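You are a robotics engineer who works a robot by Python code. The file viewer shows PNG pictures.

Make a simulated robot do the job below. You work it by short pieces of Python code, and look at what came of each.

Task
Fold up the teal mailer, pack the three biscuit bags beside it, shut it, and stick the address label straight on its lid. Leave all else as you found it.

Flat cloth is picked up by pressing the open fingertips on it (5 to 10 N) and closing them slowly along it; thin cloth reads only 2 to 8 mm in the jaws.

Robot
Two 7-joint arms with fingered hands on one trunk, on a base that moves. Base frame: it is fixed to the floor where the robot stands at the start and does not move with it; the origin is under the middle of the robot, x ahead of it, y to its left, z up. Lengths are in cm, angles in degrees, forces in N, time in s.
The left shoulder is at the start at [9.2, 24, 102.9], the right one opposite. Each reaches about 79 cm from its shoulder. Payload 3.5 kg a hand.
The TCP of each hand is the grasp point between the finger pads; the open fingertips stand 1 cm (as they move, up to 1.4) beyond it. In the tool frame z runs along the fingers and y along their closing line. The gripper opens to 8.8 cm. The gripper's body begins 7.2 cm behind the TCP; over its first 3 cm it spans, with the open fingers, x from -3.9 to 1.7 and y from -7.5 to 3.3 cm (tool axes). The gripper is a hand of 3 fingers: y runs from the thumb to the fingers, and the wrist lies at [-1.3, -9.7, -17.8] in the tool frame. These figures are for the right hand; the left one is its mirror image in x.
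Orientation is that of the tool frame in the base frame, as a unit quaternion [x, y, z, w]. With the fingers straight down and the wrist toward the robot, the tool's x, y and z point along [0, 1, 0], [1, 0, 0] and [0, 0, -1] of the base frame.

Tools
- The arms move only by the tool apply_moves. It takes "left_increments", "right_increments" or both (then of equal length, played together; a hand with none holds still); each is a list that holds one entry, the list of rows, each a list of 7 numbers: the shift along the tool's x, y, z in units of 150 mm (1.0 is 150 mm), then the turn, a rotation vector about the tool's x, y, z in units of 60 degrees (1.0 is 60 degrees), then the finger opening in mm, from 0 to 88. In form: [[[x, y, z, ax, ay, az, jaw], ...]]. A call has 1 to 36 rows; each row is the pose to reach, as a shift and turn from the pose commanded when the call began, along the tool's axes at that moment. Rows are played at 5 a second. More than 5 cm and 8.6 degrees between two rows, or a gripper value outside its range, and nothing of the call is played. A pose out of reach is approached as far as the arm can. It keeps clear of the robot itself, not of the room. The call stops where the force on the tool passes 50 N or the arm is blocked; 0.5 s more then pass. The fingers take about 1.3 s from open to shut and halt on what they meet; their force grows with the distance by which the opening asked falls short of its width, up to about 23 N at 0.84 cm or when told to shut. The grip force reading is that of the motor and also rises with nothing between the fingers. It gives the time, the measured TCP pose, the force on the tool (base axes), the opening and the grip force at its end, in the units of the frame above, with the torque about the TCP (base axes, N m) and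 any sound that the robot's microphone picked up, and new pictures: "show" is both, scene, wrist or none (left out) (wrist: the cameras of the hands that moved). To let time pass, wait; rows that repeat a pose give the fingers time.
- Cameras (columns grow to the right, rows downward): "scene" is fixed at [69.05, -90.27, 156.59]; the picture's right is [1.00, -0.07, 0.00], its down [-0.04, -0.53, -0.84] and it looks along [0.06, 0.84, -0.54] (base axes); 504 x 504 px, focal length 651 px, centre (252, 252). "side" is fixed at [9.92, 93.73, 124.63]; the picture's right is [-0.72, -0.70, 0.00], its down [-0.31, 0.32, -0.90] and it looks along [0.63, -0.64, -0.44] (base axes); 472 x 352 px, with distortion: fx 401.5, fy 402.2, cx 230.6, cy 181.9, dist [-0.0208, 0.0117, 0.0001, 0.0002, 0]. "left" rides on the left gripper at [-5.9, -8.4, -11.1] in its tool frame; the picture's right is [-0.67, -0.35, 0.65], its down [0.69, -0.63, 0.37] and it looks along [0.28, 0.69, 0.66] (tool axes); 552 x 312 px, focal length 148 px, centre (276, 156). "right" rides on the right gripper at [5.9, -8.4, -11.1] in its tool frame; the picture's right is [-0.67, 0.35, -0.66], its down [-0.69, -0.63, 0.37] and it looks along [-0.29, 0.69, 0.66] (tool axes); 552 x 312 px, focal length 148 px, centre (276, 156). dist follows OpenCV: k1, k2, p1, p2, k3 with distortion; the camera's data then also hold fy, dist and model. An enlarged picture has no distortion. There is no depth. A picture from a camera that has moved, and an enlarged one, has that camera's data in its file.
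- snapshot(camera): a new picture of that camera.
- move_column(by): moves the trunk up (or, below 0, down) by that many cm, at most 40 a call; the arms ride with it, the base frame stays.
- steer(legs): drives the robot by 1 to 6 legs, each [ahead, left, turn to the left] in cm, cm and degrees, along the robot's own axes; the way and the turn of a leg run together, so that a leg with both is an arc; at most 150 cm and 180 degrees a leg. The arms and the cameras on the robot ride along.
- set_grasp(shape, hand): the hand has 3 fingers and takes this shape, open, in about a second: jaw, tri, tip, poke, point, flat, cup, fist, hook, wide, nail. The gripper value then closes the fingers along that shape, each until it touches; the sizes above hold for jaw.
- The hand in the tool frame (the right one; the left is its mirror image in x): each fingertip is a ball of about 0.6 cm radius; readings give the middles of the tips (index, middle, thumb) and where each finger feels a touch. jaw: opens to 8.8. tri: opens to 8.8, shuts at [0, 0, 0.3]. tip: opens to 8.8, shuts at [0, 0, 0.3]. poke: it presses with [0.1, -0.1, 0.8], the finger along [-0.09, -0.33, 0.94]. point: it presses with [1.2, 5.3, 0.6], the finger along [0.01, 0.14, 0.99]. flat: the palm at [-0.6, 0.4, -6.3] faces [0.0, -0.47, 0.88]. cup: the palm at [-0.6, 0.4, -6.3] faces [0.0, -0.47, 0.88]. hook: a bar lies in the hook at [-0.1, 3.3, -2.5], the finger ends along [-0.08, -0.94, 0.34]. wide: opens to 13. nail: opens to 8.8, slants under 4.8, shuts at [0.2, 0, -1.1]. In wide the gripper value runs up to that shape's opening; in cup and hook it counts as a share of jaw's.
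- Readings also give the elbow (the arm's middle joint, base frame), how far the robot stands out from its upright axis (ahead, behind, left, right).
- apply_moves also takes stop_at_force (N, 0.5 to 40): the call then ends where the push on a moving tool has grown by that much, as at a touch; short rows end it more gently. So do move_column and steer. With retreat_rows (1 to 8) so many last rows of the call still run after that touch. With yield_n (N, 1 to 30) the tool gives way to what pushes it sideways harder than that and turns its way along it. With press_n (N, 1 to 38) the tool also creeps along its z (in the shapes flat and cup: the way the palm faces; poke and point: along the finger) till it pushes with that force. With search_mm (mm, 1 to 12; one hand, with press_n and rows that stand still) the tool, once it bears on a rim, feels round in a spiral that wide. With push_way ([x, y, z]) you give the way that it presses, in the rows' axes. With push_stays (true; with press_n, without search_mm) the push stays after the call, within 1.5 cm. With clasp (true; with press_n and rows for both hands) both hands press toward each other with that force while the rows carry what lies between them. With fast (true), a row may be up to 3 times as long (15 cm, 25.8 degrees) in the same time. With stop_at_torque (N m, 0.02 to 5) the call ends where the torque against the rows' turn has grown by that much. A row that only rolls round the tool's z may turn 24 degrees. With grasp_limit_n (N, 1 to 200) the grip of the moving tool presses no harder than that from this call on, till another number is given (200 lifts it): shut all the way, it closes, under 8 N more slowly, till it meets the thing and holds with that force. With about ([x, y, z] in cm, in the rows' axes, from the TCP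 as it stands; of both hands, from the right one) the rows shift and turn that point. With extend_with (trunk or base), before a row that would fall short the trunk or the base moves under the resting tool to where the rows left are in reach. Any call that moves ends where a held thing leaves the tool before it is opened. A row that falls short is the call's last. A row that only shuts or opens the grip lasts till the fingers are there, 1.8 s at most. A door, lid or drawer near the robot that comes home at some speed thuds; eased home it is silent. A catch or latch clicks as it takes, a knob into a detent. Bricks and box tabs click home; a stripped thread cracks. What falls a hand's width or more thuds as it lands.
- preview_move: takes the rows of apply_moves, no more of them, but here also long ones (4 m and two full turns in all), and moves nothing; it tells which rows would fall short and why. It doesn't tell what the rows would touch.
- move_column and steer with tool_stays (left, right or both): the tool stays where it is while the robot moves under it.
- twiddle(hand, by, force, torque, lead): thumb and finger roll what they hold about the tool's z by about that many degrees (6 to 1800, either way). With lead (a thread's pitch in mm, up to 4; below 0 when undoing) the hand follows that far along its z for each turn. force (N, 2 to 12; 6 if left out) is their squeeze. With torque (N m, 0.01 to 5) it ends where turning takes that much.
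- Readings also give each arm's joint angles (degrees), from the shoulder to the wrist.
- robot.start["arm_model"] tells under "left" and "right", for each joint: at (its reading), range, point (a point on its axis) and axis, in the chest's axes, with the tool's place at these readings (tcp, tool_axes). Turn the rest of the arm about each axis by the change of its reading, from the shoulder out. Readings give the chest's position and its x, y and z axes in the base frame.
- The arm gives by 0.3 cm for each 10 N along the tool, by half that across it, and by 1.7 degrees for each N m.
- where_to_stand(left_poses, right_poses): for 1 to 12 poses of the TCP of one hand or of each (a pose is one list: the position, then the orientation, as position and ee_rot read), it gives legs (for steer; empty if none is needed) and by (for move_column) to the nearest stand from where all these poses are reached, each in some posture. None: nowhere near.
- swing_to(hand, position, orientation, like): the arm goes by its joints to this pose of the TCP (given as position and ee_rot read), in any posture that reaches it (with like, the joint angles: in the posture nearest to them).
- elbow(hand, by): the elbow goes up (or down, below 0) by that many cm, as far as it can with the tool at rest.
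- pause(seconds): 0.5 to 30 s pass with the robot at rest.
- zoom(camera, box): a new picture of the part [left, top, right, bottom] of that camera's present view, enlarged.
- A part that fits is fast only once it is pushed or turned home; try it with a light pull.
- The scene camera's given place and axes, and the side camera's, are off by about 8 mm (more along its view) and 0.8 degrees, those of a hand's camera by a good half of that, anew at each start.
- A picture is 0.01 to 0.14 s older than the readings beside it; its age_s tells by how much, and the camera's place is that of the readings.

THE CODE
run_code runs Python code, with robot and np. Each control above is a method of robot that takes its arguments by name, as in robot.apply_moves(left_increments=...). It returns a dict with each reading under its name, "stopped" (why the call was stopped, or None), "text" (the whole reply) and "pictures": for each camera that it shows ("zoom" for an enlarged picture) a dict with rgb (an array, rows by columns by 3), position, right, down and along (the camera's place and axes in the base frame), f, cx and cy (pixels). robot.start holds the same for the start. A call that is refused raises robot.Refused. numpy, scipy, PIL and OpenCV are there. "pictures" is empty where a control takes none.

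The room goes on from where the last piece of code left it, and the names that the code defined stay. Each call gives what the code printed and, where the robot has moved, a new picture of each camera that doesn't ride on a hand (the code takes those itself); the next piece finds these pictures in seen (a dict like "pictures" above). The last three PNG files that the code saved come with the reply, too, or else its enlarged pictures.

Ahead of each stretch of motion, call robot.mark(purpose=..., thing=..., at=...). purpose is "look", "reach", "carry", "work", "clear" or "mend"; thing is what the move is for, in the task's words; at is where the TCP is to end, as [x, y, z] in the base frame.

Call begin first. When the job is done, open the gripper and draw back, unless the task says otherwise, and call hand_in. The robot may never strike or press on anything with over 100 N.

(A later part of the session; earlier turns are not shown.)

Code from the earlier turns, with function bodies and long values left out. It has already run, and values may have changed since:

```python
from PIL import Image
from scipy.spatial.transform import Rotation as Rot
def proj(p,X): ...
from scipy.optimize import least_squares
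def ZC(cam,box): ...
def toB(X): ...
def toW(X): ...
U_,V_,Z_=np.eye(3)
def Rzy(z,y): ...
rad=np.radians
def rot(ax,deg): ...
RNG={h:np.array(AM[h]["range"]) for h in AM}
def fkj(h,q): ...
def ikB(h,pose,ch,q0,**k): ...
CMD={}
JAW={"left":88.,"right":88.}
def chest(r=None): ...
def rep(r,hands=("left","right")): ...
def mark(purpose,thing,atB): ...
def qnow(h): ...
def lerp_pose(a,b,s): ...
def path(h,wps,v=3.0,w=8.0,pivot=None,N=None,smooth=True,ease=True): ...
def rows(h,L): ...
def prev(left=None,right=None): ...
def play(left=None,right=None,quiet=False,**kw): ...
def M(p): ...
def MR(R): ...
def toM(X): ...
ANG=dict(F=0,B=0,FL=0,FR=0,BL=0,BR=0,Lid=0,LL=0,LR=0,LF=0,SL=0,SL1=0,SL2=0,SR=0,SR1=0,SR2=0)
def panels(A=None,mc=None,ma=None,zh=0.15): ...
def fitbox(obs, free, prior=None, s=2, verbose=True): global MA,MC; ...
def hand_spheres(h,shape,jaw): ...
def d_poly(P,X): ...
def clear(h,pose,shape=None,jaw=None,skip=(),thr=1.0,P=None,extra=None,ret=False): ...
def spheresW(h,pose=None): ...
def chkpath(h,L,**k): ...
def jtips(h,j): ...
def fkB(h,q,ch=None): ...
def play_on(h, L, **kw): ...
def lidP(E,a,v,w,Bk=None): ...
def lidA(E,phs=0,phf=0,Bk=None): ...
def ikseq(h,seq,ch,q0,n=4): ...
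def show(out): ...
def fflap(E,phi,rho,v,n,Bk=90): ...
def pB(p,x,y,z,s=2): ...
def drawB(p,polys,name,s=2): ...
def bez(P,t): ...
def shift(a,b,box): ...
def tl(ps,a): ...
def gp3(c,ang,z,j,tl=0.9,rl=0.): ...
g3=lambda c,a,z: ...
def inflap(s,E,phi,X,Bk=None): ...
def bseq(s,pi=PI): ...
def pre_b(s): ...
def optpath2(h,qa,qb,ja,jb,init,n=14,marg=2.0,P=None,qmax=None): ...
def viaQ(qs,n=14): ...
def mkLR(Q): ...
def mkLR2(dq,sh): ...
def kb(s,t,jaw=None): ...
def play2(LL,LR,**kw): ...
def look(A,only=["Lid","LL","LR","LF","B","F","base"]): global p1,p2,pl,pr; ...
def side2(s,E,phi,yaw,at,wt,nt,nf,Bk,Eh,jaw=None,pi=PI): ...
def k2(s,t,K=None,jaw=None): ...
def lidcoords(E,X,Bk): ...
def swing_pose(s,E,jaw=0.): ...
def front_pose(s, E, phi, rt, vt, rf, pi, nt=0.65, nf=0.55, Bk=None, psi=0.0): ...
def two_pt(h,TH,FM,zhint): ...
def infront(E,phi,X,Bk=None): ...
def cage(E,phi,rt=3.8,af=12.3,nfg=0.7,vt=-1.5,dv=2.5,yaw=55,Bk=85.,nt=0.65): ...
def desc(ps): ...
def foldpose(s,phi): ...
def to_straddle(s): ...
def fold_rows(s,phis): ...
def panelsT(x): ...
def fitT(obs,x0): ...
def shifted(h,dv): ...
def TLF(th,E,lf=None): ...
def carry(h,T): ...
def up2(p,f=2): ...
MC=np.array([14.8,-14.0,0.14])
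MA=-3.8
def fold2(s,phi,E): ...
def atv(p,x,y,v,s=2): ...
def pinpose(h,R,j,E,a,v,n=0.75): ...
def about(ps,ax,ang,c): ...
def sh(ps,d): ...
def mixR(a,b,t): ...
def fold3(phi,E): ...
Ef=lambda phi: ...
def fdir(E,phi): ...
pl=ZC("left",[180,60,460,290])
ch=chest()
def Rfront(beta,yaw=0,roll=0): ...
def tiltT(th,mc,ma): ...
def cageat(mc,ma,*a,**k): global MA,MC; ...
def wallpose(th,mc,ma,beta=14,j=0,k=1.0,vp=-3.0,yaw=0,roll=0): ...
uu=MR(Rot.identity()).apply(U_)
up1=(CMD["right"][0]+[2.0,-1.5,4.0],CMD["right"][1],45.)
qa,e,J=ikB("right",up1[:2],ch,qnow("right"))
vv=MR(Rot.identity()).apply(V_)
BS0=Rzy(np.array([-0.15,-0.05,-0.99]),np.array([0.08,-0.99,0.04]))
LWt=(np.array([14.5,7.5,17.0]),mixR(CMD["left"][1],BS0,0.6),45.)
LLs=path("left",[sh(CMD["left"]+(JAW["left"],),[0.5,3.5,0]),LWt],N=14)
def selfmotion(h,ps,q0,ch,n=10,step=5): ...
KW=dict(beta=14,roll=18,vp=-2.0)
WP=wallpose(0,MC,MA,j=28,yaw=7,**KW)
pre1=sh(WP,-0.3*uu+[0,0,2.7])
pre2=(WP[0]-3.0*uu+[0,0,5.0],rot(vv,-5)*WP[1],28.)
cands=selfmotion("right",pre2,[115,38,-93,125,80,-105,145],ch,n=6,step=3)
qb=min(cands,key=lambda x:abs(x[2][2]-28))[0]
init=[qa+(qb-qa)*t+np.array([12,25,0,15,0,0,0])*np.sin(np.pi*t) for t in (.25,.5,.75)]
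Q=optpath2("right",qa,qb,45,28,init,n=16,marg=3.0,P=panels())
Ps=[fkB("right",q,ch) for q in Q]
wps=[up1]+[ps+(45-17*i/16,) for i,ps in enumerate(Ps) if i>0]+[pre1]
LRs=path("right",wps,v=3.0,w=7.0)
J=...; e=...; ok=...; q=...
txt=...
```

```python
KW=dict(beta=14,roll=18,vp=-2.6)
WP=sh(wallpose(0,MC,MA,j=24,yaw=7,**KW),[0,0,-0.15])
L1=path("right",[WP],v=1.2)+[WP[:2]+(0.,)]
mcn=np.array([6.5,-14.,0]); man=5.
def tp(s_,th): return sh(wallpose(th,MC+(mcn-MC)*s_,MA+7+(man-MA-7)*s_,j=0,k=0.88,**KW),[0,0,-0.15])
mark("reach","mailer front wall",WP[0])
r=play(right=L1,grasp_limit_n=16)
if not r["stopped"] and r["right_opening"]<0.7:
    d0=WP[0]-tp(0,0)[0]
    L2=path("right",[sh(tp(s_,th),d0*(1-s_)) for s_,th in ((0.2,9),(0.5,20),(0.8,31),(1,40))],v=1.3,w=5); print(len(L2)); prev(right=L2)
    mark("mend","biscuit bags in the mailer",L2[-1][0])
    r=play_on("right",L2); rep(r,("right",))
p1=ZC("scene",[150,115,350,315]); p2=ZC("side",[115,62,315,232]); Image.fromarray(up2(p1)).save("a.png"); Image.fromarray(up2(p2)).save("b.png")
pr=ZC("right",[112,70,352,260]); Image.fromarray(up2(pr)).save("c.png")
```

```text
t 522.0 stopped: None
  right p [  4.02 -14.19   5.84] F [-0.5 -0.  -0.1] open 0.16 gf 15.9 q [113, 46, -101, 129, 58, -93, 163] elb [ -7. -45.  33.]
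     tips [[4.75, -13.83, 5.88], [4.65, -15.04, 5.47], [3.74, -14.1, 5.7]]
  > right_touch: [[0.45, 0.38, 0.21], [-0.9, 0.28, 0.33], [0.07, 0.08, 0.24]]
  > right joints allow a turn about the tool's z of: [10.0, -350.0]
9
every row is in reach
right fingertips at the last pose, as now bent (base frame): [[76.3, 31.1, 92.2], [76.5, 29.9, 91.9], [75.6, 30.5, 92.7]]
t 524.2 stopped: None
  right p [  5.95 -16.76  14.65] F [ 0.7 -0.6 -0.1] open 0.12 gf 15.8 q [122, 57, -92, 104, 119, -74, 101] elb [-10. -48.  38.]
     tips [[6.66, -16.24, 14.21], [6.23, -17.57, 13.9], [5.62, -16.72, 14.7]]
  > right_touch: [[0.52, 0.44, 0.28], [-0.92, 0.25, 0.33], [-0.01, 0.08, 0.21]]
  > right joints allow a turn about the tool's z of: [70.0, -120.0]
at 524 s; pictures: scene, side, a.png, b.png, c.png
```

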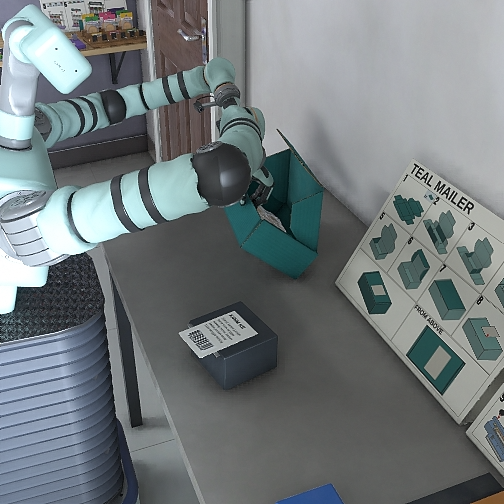

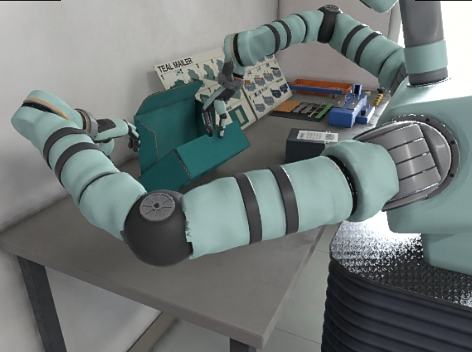

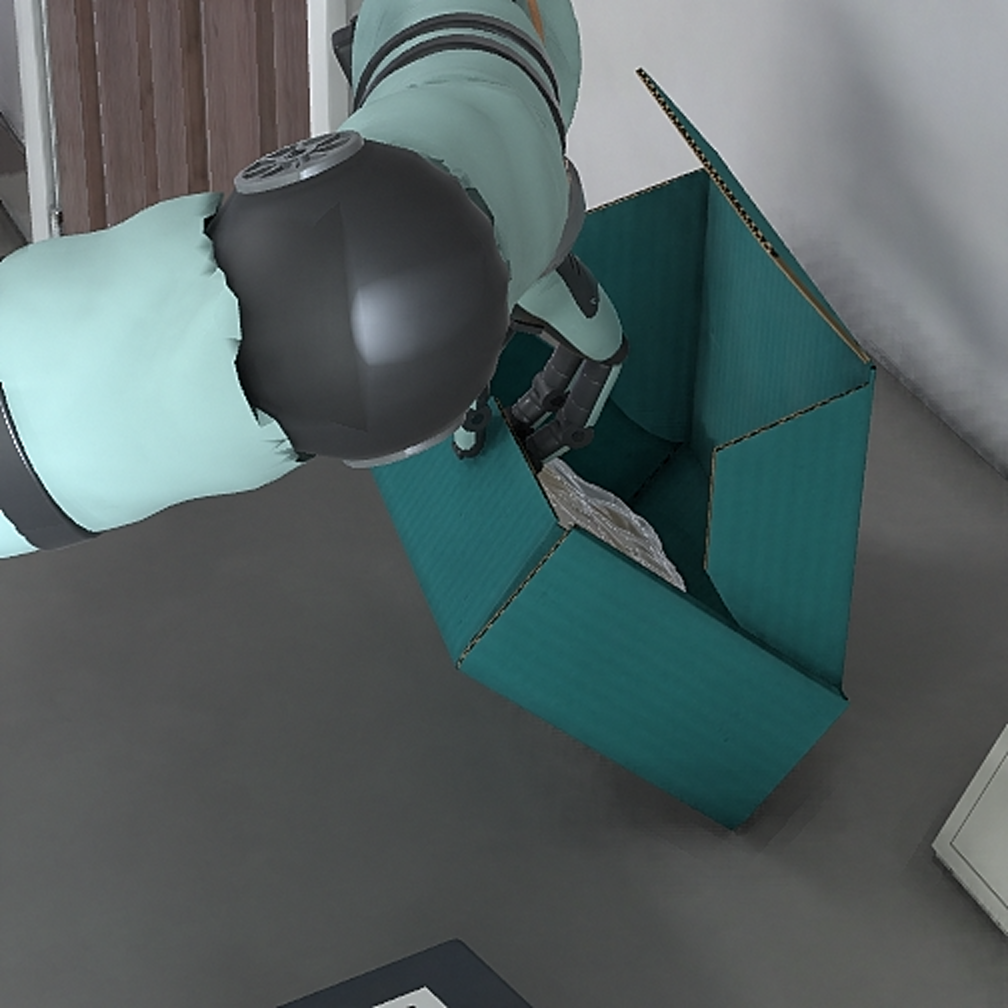

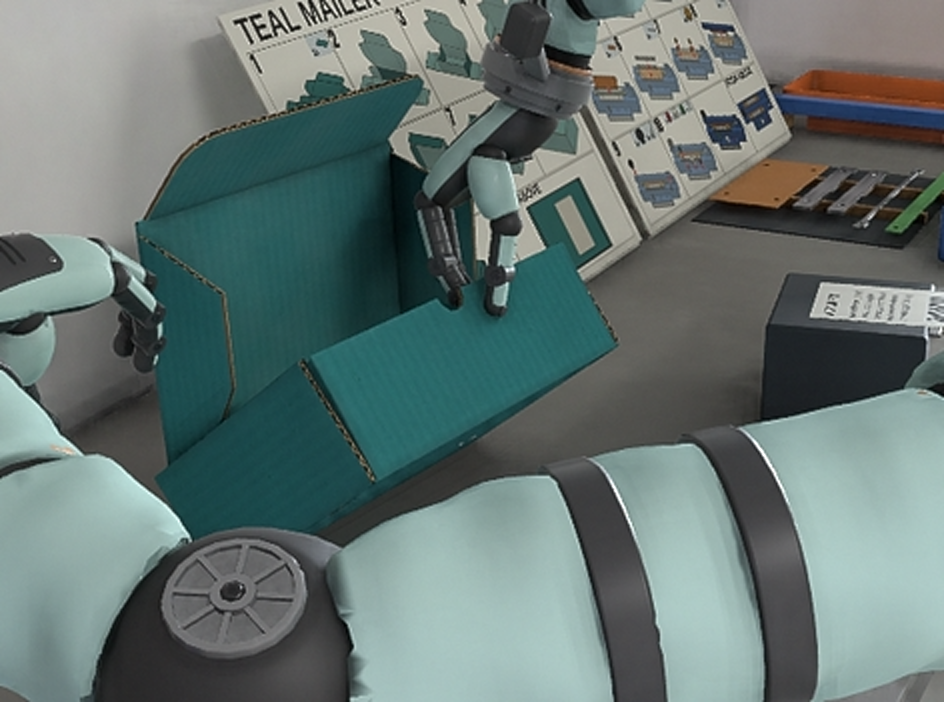

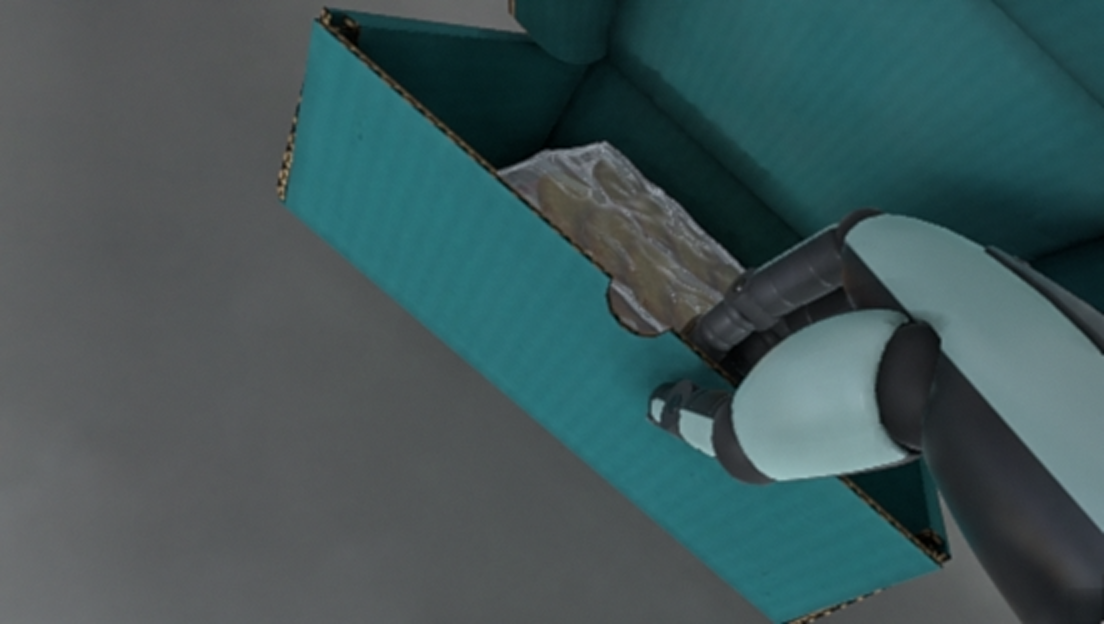

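```python
def panelsQ(x):
    u,v,a,th,B_,Ld,F_=x; A=dict(ANG,B=B_,Lid=Ld,F=F_); P=panels(A,np.array([u,v,0.14]),a)
    Rz=rot(Z_,a); c=np.array([u,v,0.14])+Rz.apply([7.7,0,0]); Rt=rot(Rz.apply(V_),th).as_matrix(); T=np.eye(4); T[:3,:3]=Rt; T[:3,3]=c-Rt@c
    return {n:(T@Tn,X@Rt.T+T[:3,3]) for n,(Tn,X) in P.items()}
def fitQ(obs,x0):
    def res(x):
        P=panelsQ(x); out=[]
        for p,px,py,pn,u,v in obs:
            X=toW((P[pn][0]@[u,v,0.15,1])[:3]); out+=list((proj(p,X)-[px/2,py/2])*((X-p["position"])@p["along"])/p["f"])
        return np.r_[out,(x-x0)*0.002]
    so=least_squares(res,x0); print(so.x.round(1),np.hypot(*so.fun[:2*len(obs)].reshape(-1,2).T).round(2)); return so.x
obs=[(p1,457,665,"SR",-7.75,-12),(p1,735,830,"SR",7.75,-12),(p1,846,702,"SR",7.75,-19.3),(p1,570,533,"SR",-7.75,-19.3),(p1,873,368,"Lid",29.75,-10.9),(p1,715,450,"LR",26.9,-17.3),
(p2,372,484,"SL",-7.75,12),(p2,302,362,"SL",-7.75,19.3),(p2,156,477,"SL",7.75,19.3),(p2,617,346,"base",-7.6,-12),(p2,136,222,"Lid",29.75,10.9),(pr,316,18,"F",-14.9,11.7),(pr,944,566,"F",-14.9,-11.7)]
XQ=fitQ(obs,np.array([6.5,-14,5,40,88,40,87.])); PQ=panelsQ(XQ)
def onbase(p,x,y,zb,T):
    Ti=np.linalg.inv(T); a=(Ti@np.r_[toB(p["position"]),1])[:3]; b=(Ti@np.r_[pB(p,x,y,0),1])[:3]; t=(zb-a[2])/(b[2]-a[2]); return (a+t*(b-a)).round(1)
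for zb in (3.0,3.5,4.0): print(zb,onbase(pr,605,143,zb,PQ["base"][0]),onbase(pr,742,268,zb,PQ["base"][0]),onbase(p1,683,580,zb,PQ["base"][0]),onbase(p1,555,458,zb,PQ["base"][0]))
pol=[PQ[n][1] for n in ("base","B","F")]; drawB(pr,pol,"c.png")
pa=ZC("scene",[240,185,310,255]); im=up2(pa); Image.fromarray((255*(im/255.)**0.7).astype(np.uint8)).save("a.png")
```

```text
[  7.3 -14.2  -7.2  38.9  87.6  39.8  86.1] [0.09 0.09 0.13 0.19 0.05 0.04 0.17 0.06 0.15 0.04 0.1  0.05 0.17]
3.0 [9.1 8.5 3. ] [ 8.8 -3.2  3. ] [8.9 5.9 3. ] [ 3. 12.  3.]
3.5 [7.9 8.2 3.5] [ 7.7 -3.   3.5] [7.8 4.1 3.5] [ 2.  10.2  3.5]
4.0 [6.7 7.8 4. ] [ 6.5 -2.9  4. ] [6.7 2.4 4. ] [0.9 8.3 4. ]
at 524 s; pictures: c.png, a.png
```

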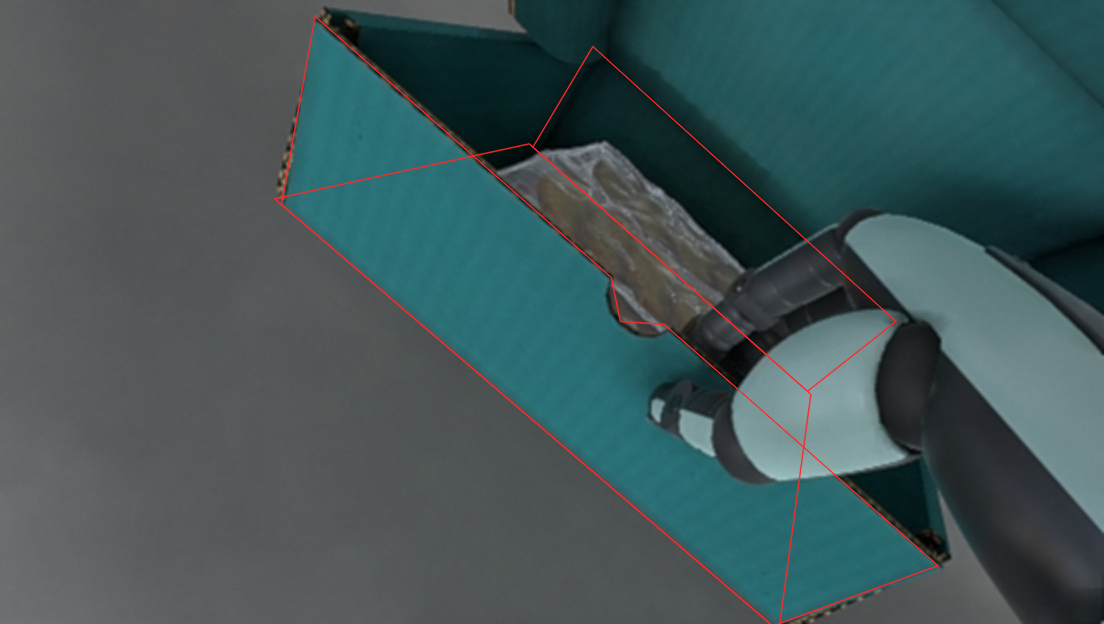

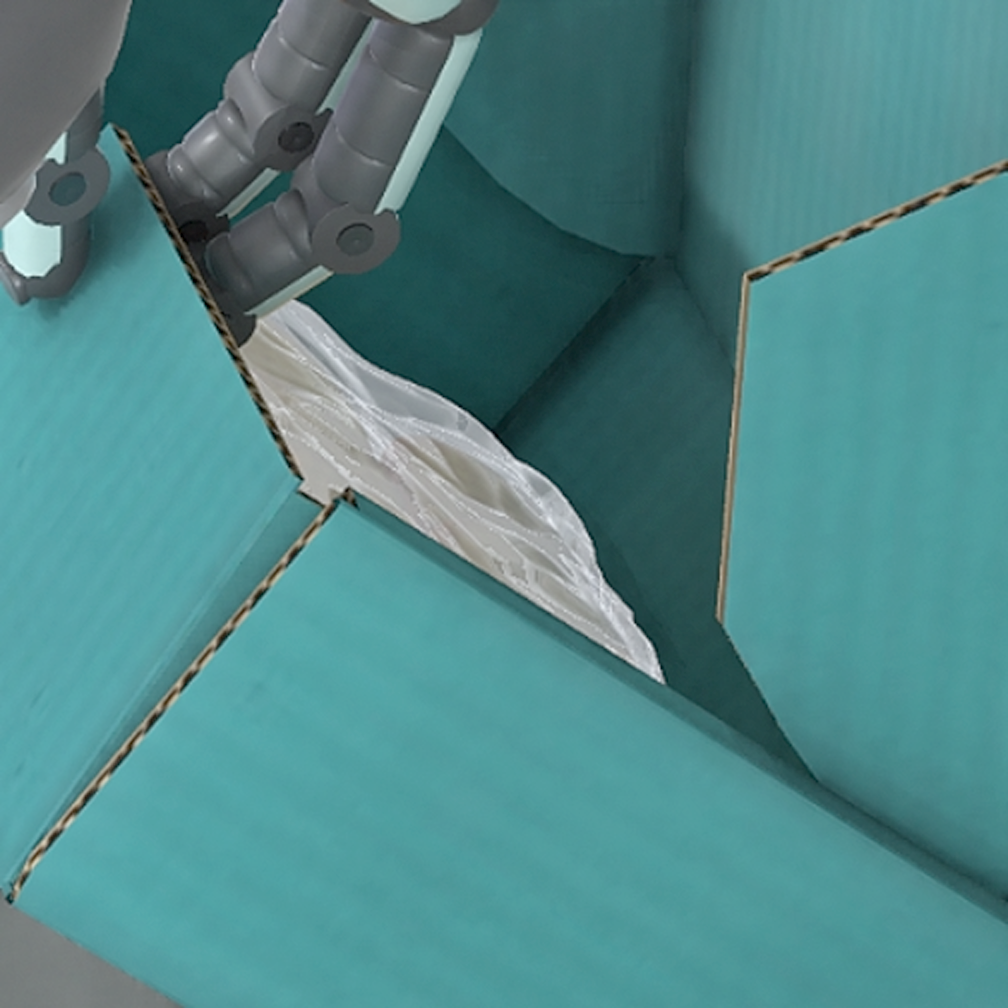

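```python
Tb=PQ["base"][0]; xt=(np.linalg.inv(Tb)@np.r_[CMD["right"][0],1])[:3]; print(xt.round(2))
Qc=np.array([XQ[0],XQ[1],0.14])+rot(Z_,XQ[2]).apply([7.7,0,0]); R_0=CMD["right"][1]
def lowp(s_):
    th=XQ[3]*(1-s_); a=XQ[2]+8*s_**1.5; c=Qc-rot(Z_,a).apply([7.7,0,0]); T=panelsQ([c[0],c[1],a,th,XQ[4],XQ[5],XQ[6]])["base"][0]
    return ((T@np.r_[xt,1])[:3],rot(rot(Z_,2).apply(V_),-35.2*s_)*R_0,0.)
L3=path("right",[lowp(s_) for s_ in (.2,.4,.6,.8,1)],v=1.5,w=5.5); print(len(L3),L3[-1][0].round(2)); prev(right=L3)
q=qnow("right")
for ps in L3: q,e,J=ikB("right",ps[:2],ch,q)
print(q.round(),e,J[3])
mark("carry","mailer",L3[-1][0])
r=play_on("right",L3); rep(r,("right",))
p1=ZC("scene",[150,125,330,305]); p2=ZC("side",[125,82,305,232]); Image.fromarray(up2(p1)).save("a.png"); Image.fromarray(up2(p2)).save("b.png")
pr=ZC("right",[112,70,352,260]); Image.fromarray(up2(pr)).save("c.png")
```

```text
[-8.04 -2.59  5.99]
9 [ -0.72 -17.94   6.13]
every row is in reach
right fingertips at the last pose, as now bent (base frame): [[70.3, 27.9, 84.1], [70.6, 26.6, 83.7], [69.4, 27.3, 84.0]]
[ 111.   56. -103.  141.   51.  -90.  158.] 0.0003885521778266893 [ -8.67627874 -49.68203259  32.66814475]
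t 526.7 stopped: None
  right p [ -0.85 -18.26   6.2 ] F [ 0.1  0.7 -1. ] open 0.2 gf 15.9 q [111, 57, -103, 142, 52, -91, 158] elb [ -9. -50.  33.]
     tips [[-0.21, -17.82, 6.21], [-0.12, -19.06, 5.78], [-1.23, -18.21, 5.98]]
  > right_touch: [[0.34, 0.41, 0.16], [-0.91, 0.21, 0.22], [0.03, -0.01, 0.21]]
  > right joints allow a turn about the tool's z of: [10.0, -340.0]
at 527 s; pictures: scene, side, a.png, b.png, c.png
```

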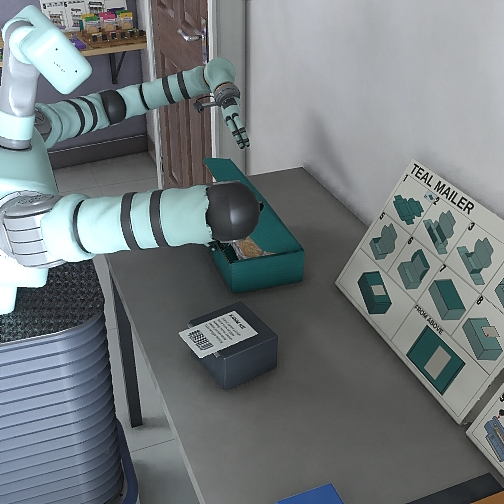

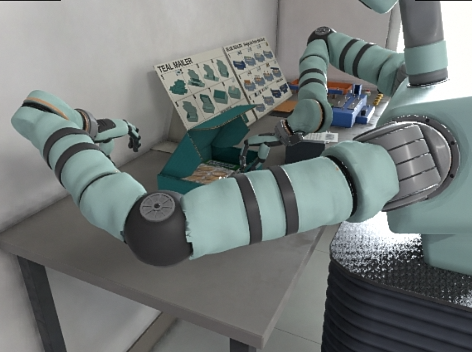

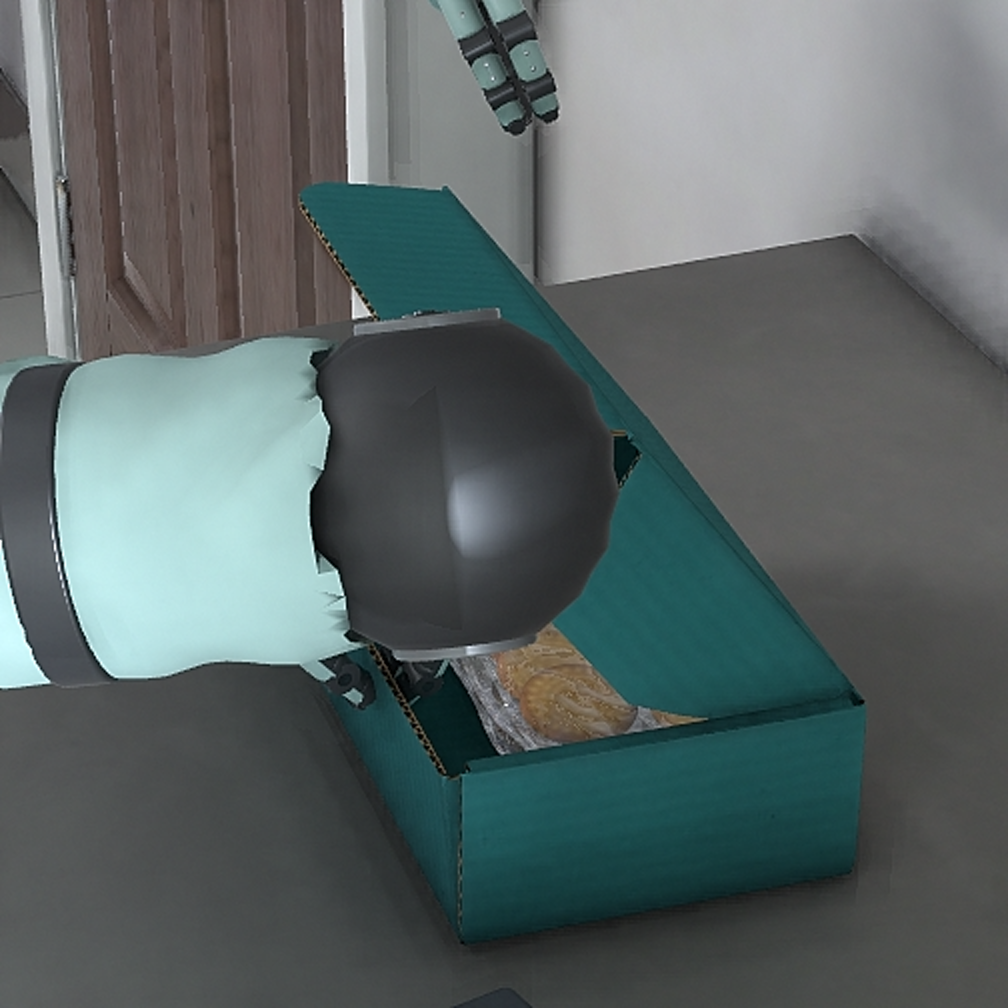

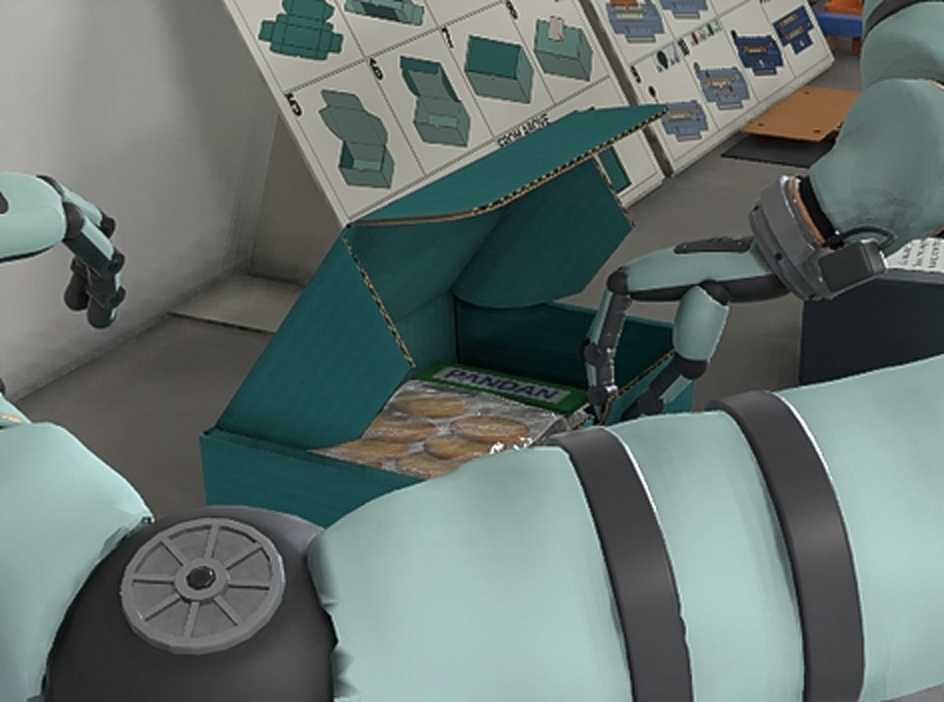

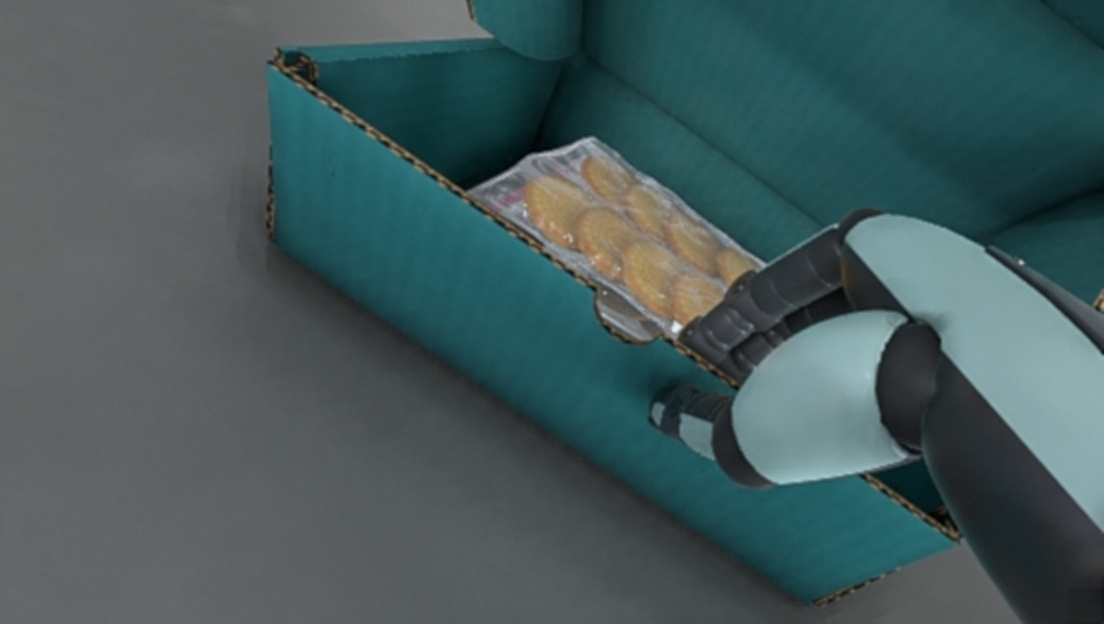

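```python
MC=np.array([7.2,-15.3,0.14]); MA=0.
obs=[(p1,461,944,"SR",-7.75,-12),(p1,855,871,"SR",7.75,-12),(p1,866,706,"SR",7.75,-19.3),(p1,463,775,"SR",-7.75,-19.3),(p1,446,187,"Lid",29.75,10.9),(p1,631,434,"Lid",29.75,-10.9),(p1,298,200,"LF",36.45,8.7),(p1,636,705,"LR",21.4,-17.3),
(p2,345,225,"Lid",29.75,10.9),(p2,668,108,"LF",36.45,-8.7),(p2,200,436,"SL",7.75,19.3),(p2,633,224,"LR",26.9,-17.3),(p2,415,366,"LL",26.9,17.3),(pr,267,62,"F",-14.9,11.7),(pr,957,541,"F",-14.9,-11.7)]
fitbox(obs,["u","v","a","B","Lid","F","LF","LL","LR"]); MC[2]=0
E0=180-ANG["B"]-ANG["Lid"]; B0=ANG["B"]; print(MC,MA,E0,B0)
pa=ZC("scene",[213,225,263,275]); im=up2(pa); im=(255*(im/255.)**0.55).astype(np.uint8); pa2=dict(pa,rgb=(255*(pa["rgb"]/255.)**0.55).astype(np.uint8))
def Ml(pts): return np.array([M(x) for x in pts])
drawB(pa2,[Ml([(-7.4,11.2,0.4),(-7.4,-11.2,0.4),(-7.4,11.2,0.4)]),Ml([(-2.9,9.3,3.3),(-2.9,-9.3,3.3),(-2.9,-9.3,0.4),(-2.9,9.3,0.4)])],"a.png")
```

```text
{'u': np.float64(7.39), 'v': np.float64(-15.61), 'a': np.float64(-1.6), 'B': np.float64(88.43), 'Lid': np.float64(37.67), 'F': np.float64(85.06), 'LF': np.float64(41.26), 'LL': np.float64(88.49), 'LR': np.float64(83.75)} res cm [0.11 0.1  0.05 0.14 0.05 0.2  0.14 0.14 0.12 0.17 0.07 0.14 0.02 0.05
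 0.15]
[  7.39195796 -15.60986028   0.        ] -1.595653410912077 53.905268742522246 88.42676775044144
at 527 s; pictures: a.png
```

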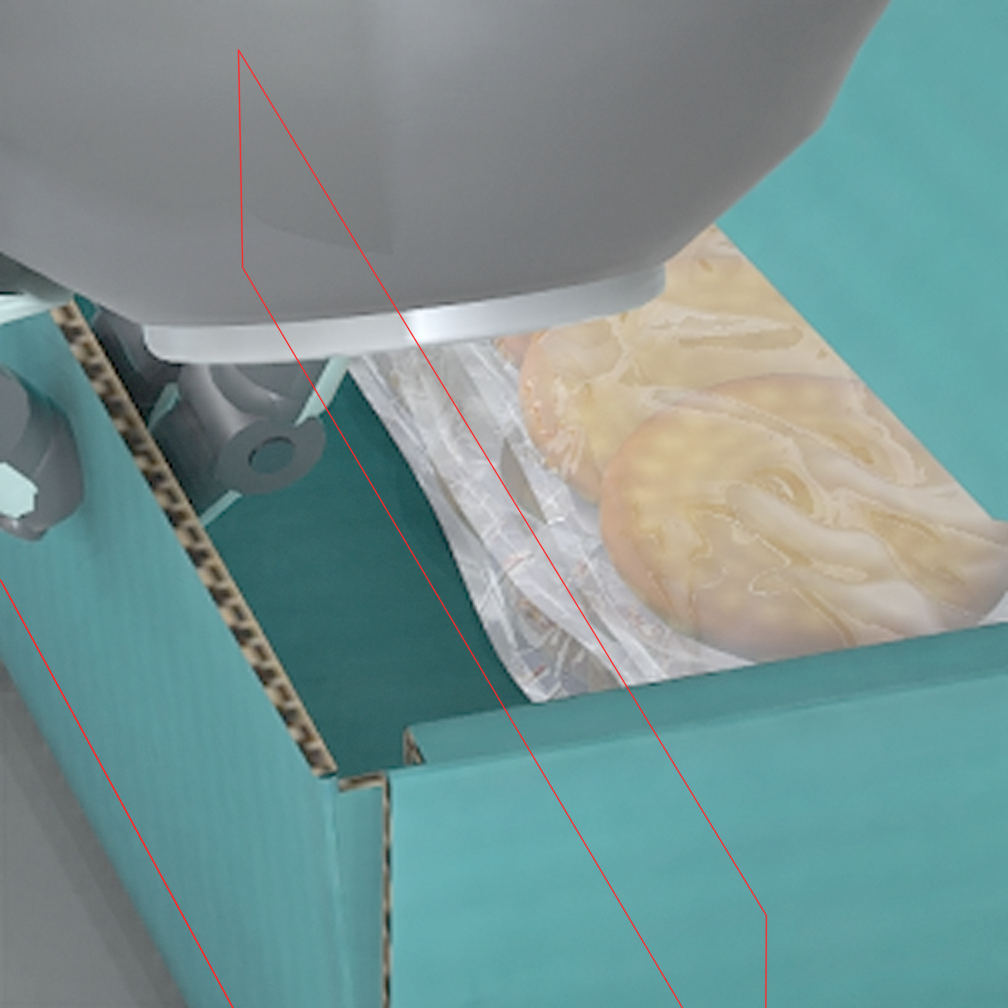

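```python
ch=chest(); uu=MR(Rot.identity()).apply(U_); vv=MR(Rot.identity()).apply(V_)
BK=85.5
def cg(E,phi,rt=3.9,af=12.2,nfg=0.75,yaw=35,dv=3.0,vt=-0.5,Bk=BK):
    TH=fflap(E,phi,rt,vt,0.72,Bk); n=nfg
    for it in range(5):
        FM=lidP(E,af,vt+dv,-n,Bk); ps=two_pt("right",TH,FM,np.array([np.sin(rad(yaw))*0.6,np.cos(rad(yaw))*0.5,-0.9]))
        T=lidcoords(E,ps[0]+ps[1].apply(jtips("right",ps[2])),Bk); n+=nfg+T[:2,2].max()
    return ps
def thumbat(X,R,j): return (M(X)-R.apply(jtips("right",j))[2],R,j)
C85=cg(44,86); print(C85[1].apply([0,0,1]).round(2),C85[1].apply([0,1,0]).round(2),C85[2])
def early(E,phi,Bk,n=0.72): 
    k=(86-phi)/45; return thumbat(fflap(E,phi,3.9+0.3*k,-0.5,n,Bk),rot(vv,9*k)*C85[1],C85[2])
TK=[(E0,41,B0,early(E0,41,B0,n=2.0)),(E0,41,B0,early(E0,41,B0)),(51,55,88,early(51,55,88)),(47.5,70,87,early(47.5,70,87)),(44,86,BK,C85),(39,98,BK,cg(39,98)),(33,104,BK,cg(33,104)),(26,104,BK,cg(26,104)),(20,104,BK,cg(20,104))]
def backstop(v=2.8,z=5.9,gap=0.0,j=55.):
    R=MR(Rzy(np.array([-0.13,-0.12,-0.985]),np.array([0.08,-0.99,0.11]))); T=toM(MC+R.apply(jtips("left",j)))
    p=np.array([0,v,z])-np.r_[0,T[[0,2],1:].mean(0)]; X=p+T; p[0]=(7.6+(X[:,2]-0.15)/np.tan(rad(BK))+0.75+gap-T[:,0]).max()
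    return (M(p),R,j)
BS=backstop(); print("BS",BS[0].round(1),toM(BS[0]+BS[1].apply(jtips("left",55))).round(2).tolist(),clear("left",BS,P=panels(lidA(54,87,41,BK)),thr=1.5))
q=qnow("left")
for t in np.linspace(0,1,8): q,e,J=ikB("left",lerp_pose(CMD["left"],BS,t)[:2],ch,q)
print(q.round(),e,J[3])
SB=spheresW("left",BS)
for (E,phi,Bk,ps),(q,e,el) in zip(TK,ikseq("right",[x[3] for x in TK],ch,[110,55,-80,110,110,-75,95])):
    print(round(E),phi,ps[0].round(1),round(ps[2]),"z",ps[1].apply([0,0,1]).round(2),"y",ps[1].apply([0,1,0]).round(2),np.round(q).astype(int),round(e,2),el.round(0),"tip",fflap(E,phi,6.7,0,0,Bk)[[0,2]].round(1),clear("right",ps,P=panels(lidA(E,87,phi,Bk)),thr=1.0,extra=SB))
```

```text
[ 0.03  0.25 -0.97] [0.88 0.45 0.14] 54.319455001484
BS [ 16.6 -13.1   6.1] [[8.83, -0.55, 6.28], [10.21, -0.54, 6.01], [8.79, 6.15, 5.52]] {'B': ('thumb', -0.2), 'Lid': ('thumb', -0.2), 'LL': ('cam', 1.1)}
[ 92.  28. -55.  47. -95.  87. 101.] 0.012646818085941364 [-5.2273367  12.98810319 21.3638929 ]
54 41 [  5.8 -14.5  22.5] 54 z [-0.12  0.26 -0.96] y [0.9  0.44 0.01] [109  60 -66 109 107 -74  79] 0.0 [-10. -51.  34.] tip [-7.5 20.9] {}
54 41 [  5.5 -14.5  21.3] 54 z [-0.12  0.26 -0.96] y [0.9  0.44 0.01] [106  59 -64 111 105 -75  80] 0.0 [-10. -51.  33.] tip [-7.5 20.9] {'LF': ('thumbtip', -0.1)}
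51 55 [  4.8 -14.5  19.7] 54 z [-0.07  0.26 -0.96] y [0.89 0.44 0.05] [103  60 -63 115  98 -75  84] 0.0 [-10. -52.  32.] tip [-8.2 18.5] {'Lid': ('indextip', 0.9), 'LF': ('thumbtip', -0.0)}
48 70 [  4.3 -14.5  18. ] 54 z [-0.02  0.25 -0.97] y [0.89 0.44 0.1 ] [100  59 -62 119  91 -75  87] 0.0 [-10. -52.  30.] tip [-8.3 15.8] {'Lid': ('indextip', 0.3), 'LF': ('thumbtip', -0.0)}
44 86 [  4.4 -14.5  16.3] 54 z [ 0.03  0.25 -0.97] y [0.88 0.45 0.14] [ 96  59 -62 122  84 -75  89] 0.0 [-10. -52.  29.] tip [-7.5 13.2] {'Lid': ('indextip', -0.0), 'LF': ('thumbtip', -0.1)}
39 98 [  4.  -14.5  15. ] 51 z [ 0.2   0.31 -0.93] y [0.82 0.47 0.33] [ 87  59 -59 129  65 -72  90] 0.0 [-11. -54.  25.] tip [-6.9 11. ] {'Lid': ('indextip', -0.0), 'LF': ('thumbtip', -0.1)}
33 104 [  3.4 -14.5  13.6] 50 z [ 0.31  0.36 -0.88] y [0.75 0.48 0.46] [ 77  58 -55 133  50 -69  88] 0.0 [-12. -55.  21.] tip [-6.5  9.2] {'Lid': ('indextip', -0.0), 'LF': ('thumbtip', -0.0)}
26 104 [  2.7 -14.5  12.1] 49 z [ 0.37  0.41 -0.83] y [0.69 0.48 0.54] [ 68  57 -52 136  38 -65  84] 0.0 [-14. -55.  17.] tip [-6.6  7.4] {'Lid': ('indextip', -0.0), 'LF': ('thumbtip', -0.0)}
20 104 [  2.3 -14.5  10.7] 49 z [ 0.42  0.44 -0.79] y [0.63 0.49 0.61] [ 59  55 -50 136  28 -59  79] 0.0 [-16. -56.  13.] tip [-6.5  5.8] {'Lid': ('indextip', -0.0), 'LF': ('thumbtip', -0.1)}
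at 527 s; pictures: none, as the robot has not moved
```

```python
VT=1.2
def early(E,phi,Bk,n=0.72): 
    k=(86-phi)/45; return thumbat(fflap(E,phi,3.9+0.3*k,VT,n,Bk),rot(vv,9*k)*C85[1],C85[2])
def backstop(v=3.2,z=5.9,gap=0.0,j=55.):
    R=MR(Rzy(np.array([-0.2,-0.14,-0.97]),np.array([0.09,-0.99,0.125]))); T=toM(MC+R.apply(jtips("left",j)))
    p=np.array([0,v,z])-np.r_[0,T[[0,2],1:].mean(0)]; X=p+T; p[0]=(7.6+(X[:,2]-0.15)/np.tan(rad(BK))+0.75+gap-T[:,0]).max()
    return (M(p),R,j)
BS=backstop(); print(toM(BS[0]+BS[1].apply(jtips("left",55))).round(2).tolist(),clear("left",BS,P=panels(lidA(54,87,41,BK)),thr=1.5))
cur=CMD["right"]; o1=(cur[0],cur[1],26.); o2=(cur[0]+[-0.1,0.3,2.9],rot(vv,3)*cur[1],26.)
HV=early(E0,41,B0,n=2.2)
qa=ikB("right",o2[:2],ch,qnow("right"))[0]; qb=min(selfmotion("right",HV,[109,60,-66,109,107,-74,79],ch,n=4,step=3),key=lambda x:abs(x[2][2]-38))[0]; print(qa.round(),qb.round())
init=[qa+(qb-qa)*t+np.array([0,0,0,12,0,0,0])*np.sin(np.pi*t) for t in (.25,.5,.75)]
def optpath3(h,qa,qb,js,init,n=16,marg=1.8):
    P=panels(); ts=np.linspace(0,1,n+1); R_=RNG[h].astype(float); HS=[hand_spheres(h,"jaw",js(t))[0][::2] for t in ts]
    polys=[X for nme,(T,X) in P.items() if nme in ("Lid","LL","LR","LF","F","SL","SR")]
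    def mk(x): Pp=[qa]+list(x.reshape(-1,7))+[qb]; return np.array([bez(Pp,t) for t in ts])
    def res(x):
        Q=mk(x); ps=[fkB(h,q,ch) for q in Q]; Pp=np.array([p for p,R in ps])
        out=list((np.diff(Q,axis=0)*0.1).ravel())+list((np.diff(Pp,axis=0)*0.6).ravel())+list((np.diff(Pp,2,axis=0)*1.0).ravel())
        X=np.vstack([p+R.apply(A[:,:3]) for (p,R),A in zip(ps[1:-1],HS[1:-1])]); rr=np.concatenate([A[:,3] for A in HS[1:-1]])
        d=np.min([d_poly(X,Y) for Y in polys],axis=0)-rr
        return np.array(out+list(np.maximum(0,marg-d)*3)+list((np.maximum(0,Q-(R_[:,1]-2))).ravel()*2))
    return mk(least_squares(res,np.array(init,float).ravel(),max_nfev=30).x)
# hand-made first guess: out toward the robot, up in front of the flap's edge, then over it
g=[(M([-12.0,0,13.5]),mixR(o2[1],HV[1],0.45)),(M([-13.0,1.5,20]),mixR(o2[1],HV[1],0.8)),(M([-10,2.5,25]),HV[1])]
q=qa; init=[]
for ps in g: q,e,J=ikB("right",ps,ch,q); init.append(q); print(q.round(),round(e,2))
jf=lambda t: float(np.interp(t,[0,0.3,0.7,1],[26,15,25,HV[2]]))
Q=optpath3("right",qa,qb,jf,init); Ps=[fkB("right",q,ch)+(jf(i/16),) for i,q in enumerate(Q)]
for q,ps in zip(Q,Ps): print(np.round(q).astype(int),toM(ps[0]).round(1),clear("right",ps,thr=2))
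```

```text
[[8.87, -0.14, 6.34], [10.23, -0.14, 5.98], [8.77, 6.54, 5.46]] {'B': ('thumb', -0.1), 'Lid': ('thumb', -0.1)}
[ 116.   59. -100.  141.   60.  -86.  153.] [120.  59. -78. 108. 108. -65.  78.]
[125.  62. -96. 143.  71. -73. 138.] 0.02
[134.  66. -91. 137.  92. -62. 113.] 0.0
[137.  65. -89. 123. 110. -60.  90.] 0.0
[ 116   59 -100  141   60  -86  153] [-8.2 -2.3  9. ] {'F': ('thumbtip', 1.3)}
[120  56 -99 141  65 -87 146] [-9.3 -1.4  9.8] {'F': ('middletip', 1.7)}
[123  55 -98 141  70 -87 138] [-10.4  -0.7  11. ] {'LF': ('middle', 1.8)}
[125  54 -96 142  74 -87 131] [-11.4  -0.   12.4] {'LF': ('middle', 1.4)}
[127  54 -93 142  77 -87 124] [-12.1   0.5  13.9] {'LF': ('middle', 1.7)}
[129  54 -91 142  80 -86 118] [-12.7   1.   15.5] {'LF': ('middle', 1.9)}
[130  55 -88 141  83 -85 113] [-12.9   1.5  17. ] {'LF': ('middle', 1.7)}
[131  56 -86 140  85 -84 108] [-12.9   1.8  18.5] {'LF': ('middle', 1.8)}
[131  57 -84 139  87 -82 104] [-12.5   2.2  19.9] {'LF': ('middle', 1.9)}
[131  58 -82 136  90 -81 100] [-11.9   2.4  21.2] {'LF': ('middle', 1.7)}
[130  58 -81 133  92 -79  96] [-11.    2.6  22.3] {'LF': ('middletip', 1.4)}
[130  59 -80 130  94 -78  93] [-9.8  2.7 23.2] {'LF': ('middletip', 1.6)}
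[128  60 -79 126  97 -76  90] [-8.3  2.7 23.7] {}
[127  60 -79 122 100 -74  87] [-6.7  2.7 24. ] {}
[125  60 -78 117 102 -71  84] [-5.   2.7 23.9] {'LF': ('thumbtip', 1.8)}
[122  60 -78 112 105 -69  81] [-3.3  2.7 23.4] {'LF': ('thumbtip', 1.7)}
[120  59 -78 108 108 -65  78] [-1.6  2.8 22.7] {'LF': ('thumbtip', 1.4)}
at 527 s; pictures: none, as the robot has not moved
```

```python
LRa=[o1]
CMD_save=CMD["right"]; JAW["right"]=26.
LRb=path("right",[o2]+Ps[1:],v=2.2,w=7.0); JAW["right"]=0.
LLb=path("left",[(BS[0]+[0.2,9,8.5],mixR(CMD["left"][1],BS[1],0.7),50.),sh(BS,[0.8,1.5,2.5]),BS],N=len(LRb))
print(len(LRb)); chkpath("left",LLb,thr=1.0); chkpath("right",LRb,thr=1.2)
q=qnow("left")
for ps in LLb: q,e,J=ikB("left",ps[:2],ch,q); print(int(q[3]),end=" ")
LLb=[CMD["left"]+(JAW["left"],)]+LLb; LRb=[o1]+LRb
txt=robot.preview_move(left_increments=[rows("left",LLb)],right_increments=[rows("right",LRb)])["text"]; print(txt)
```

```text
16
   row 13 {'B': ('thumbtip', 0.9), 'Lid': ('thumbtip', 0.9)}
   row 14 {'B': ('thumb', 0.5), 'Lid': ('thumb', 0.5)}
   row 15 {'B': ('thumb', 0.2), 'Lid': ('thumb', 0.3)}
   row 0 {'F': ('thumbtip', 1.0)}
72 70 69 67 65 62 59 56 53 50 47 44 40 37 38 40 every row is in reach
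left fingertips at the last pose, as now bent (base frame): [[85.0, 34.8, 84.1], [86.4, 35.2, 83.9], [83.7, 40.3, 83.3]]
right fingertips at the last pose, as now bent (base frame): [[74.7, 34.9, 100.5], [75.5, 33.9, 100.1], [74.2, 33.8, 100.6]]
at 527 s; pictures: scene, side
```

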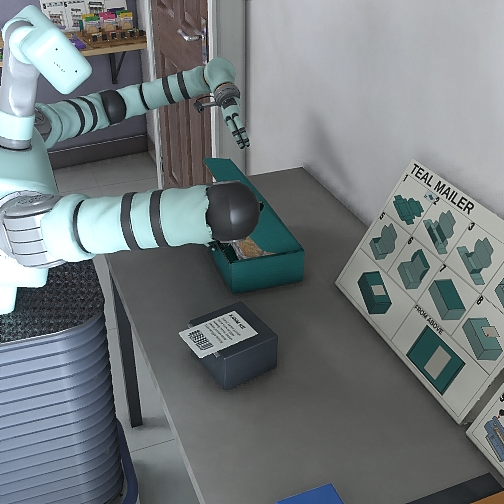

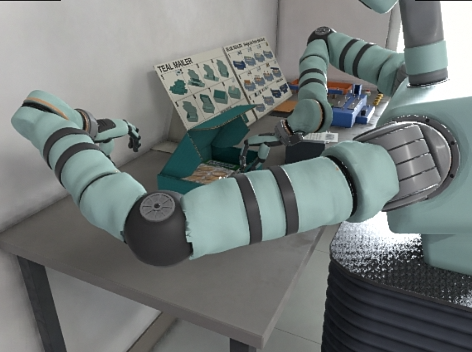

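```python
mark("reach","mailer front flap",HV[0])
r=play2(LLb,LRb)
def looks(P=None,names=("base","Lid","LF","SR","LR","B","F"),bs=[150,115,340,305],bd=[125,72,305,222]):
    global p1,p2,pl,pr
    P=P or panels(); pol=[P[n][1] for n in names]
    p1=ZC("scene",bs); p2=ZC("side",bd); drawB(p1,pol,"a.png"); drawB(p2,pol,"b.png")
    pl=ZC("left",[180,60,460,290]); pr=ZC("right",[92,60,372,290]); im=np.vstack([up2(pl),up2(pr)]); Image.fromarray((255*(im/255.)**0.7).astype(np.uint8)).save("c.png")
looks()
```

```text
t 532.5 stopped: None
  left p [ 16.56 -12.48   6.06] F [0.6 0.1 0.3] open 5.48 gf 0.2 q [93, 28, -56, 44, -92, 91, 98] elb [-5. 13. 22.]
     tips [[16.09, -15.83, 6.18], [17.56, -15.68, 5.95], [16.37, -9.23, 5.31]]
  right p [  5.78 -12.86  22.58] F [ 1.1  0.3 -0.3] open 5.47 gf 0.1 q [127, 61, -87, 109, 109, -58, 76] elb [-12. -50.  41.]
     tips [[8.59, -10.87, 22.46], [9.05, -12.08, 22.06], [2.83, -14.37, 22.25]]
  > left_touch: [-, -, [-0.59, -3.44, 0.51]]
  > left joints allow a turn about the tool's z of: [10.0, -40.0]
  > right joints allow a turn about the tool's z of: [100.0, -100.0]
at 532 s; pictures: scene, side, a.png, b.png, c.png
```

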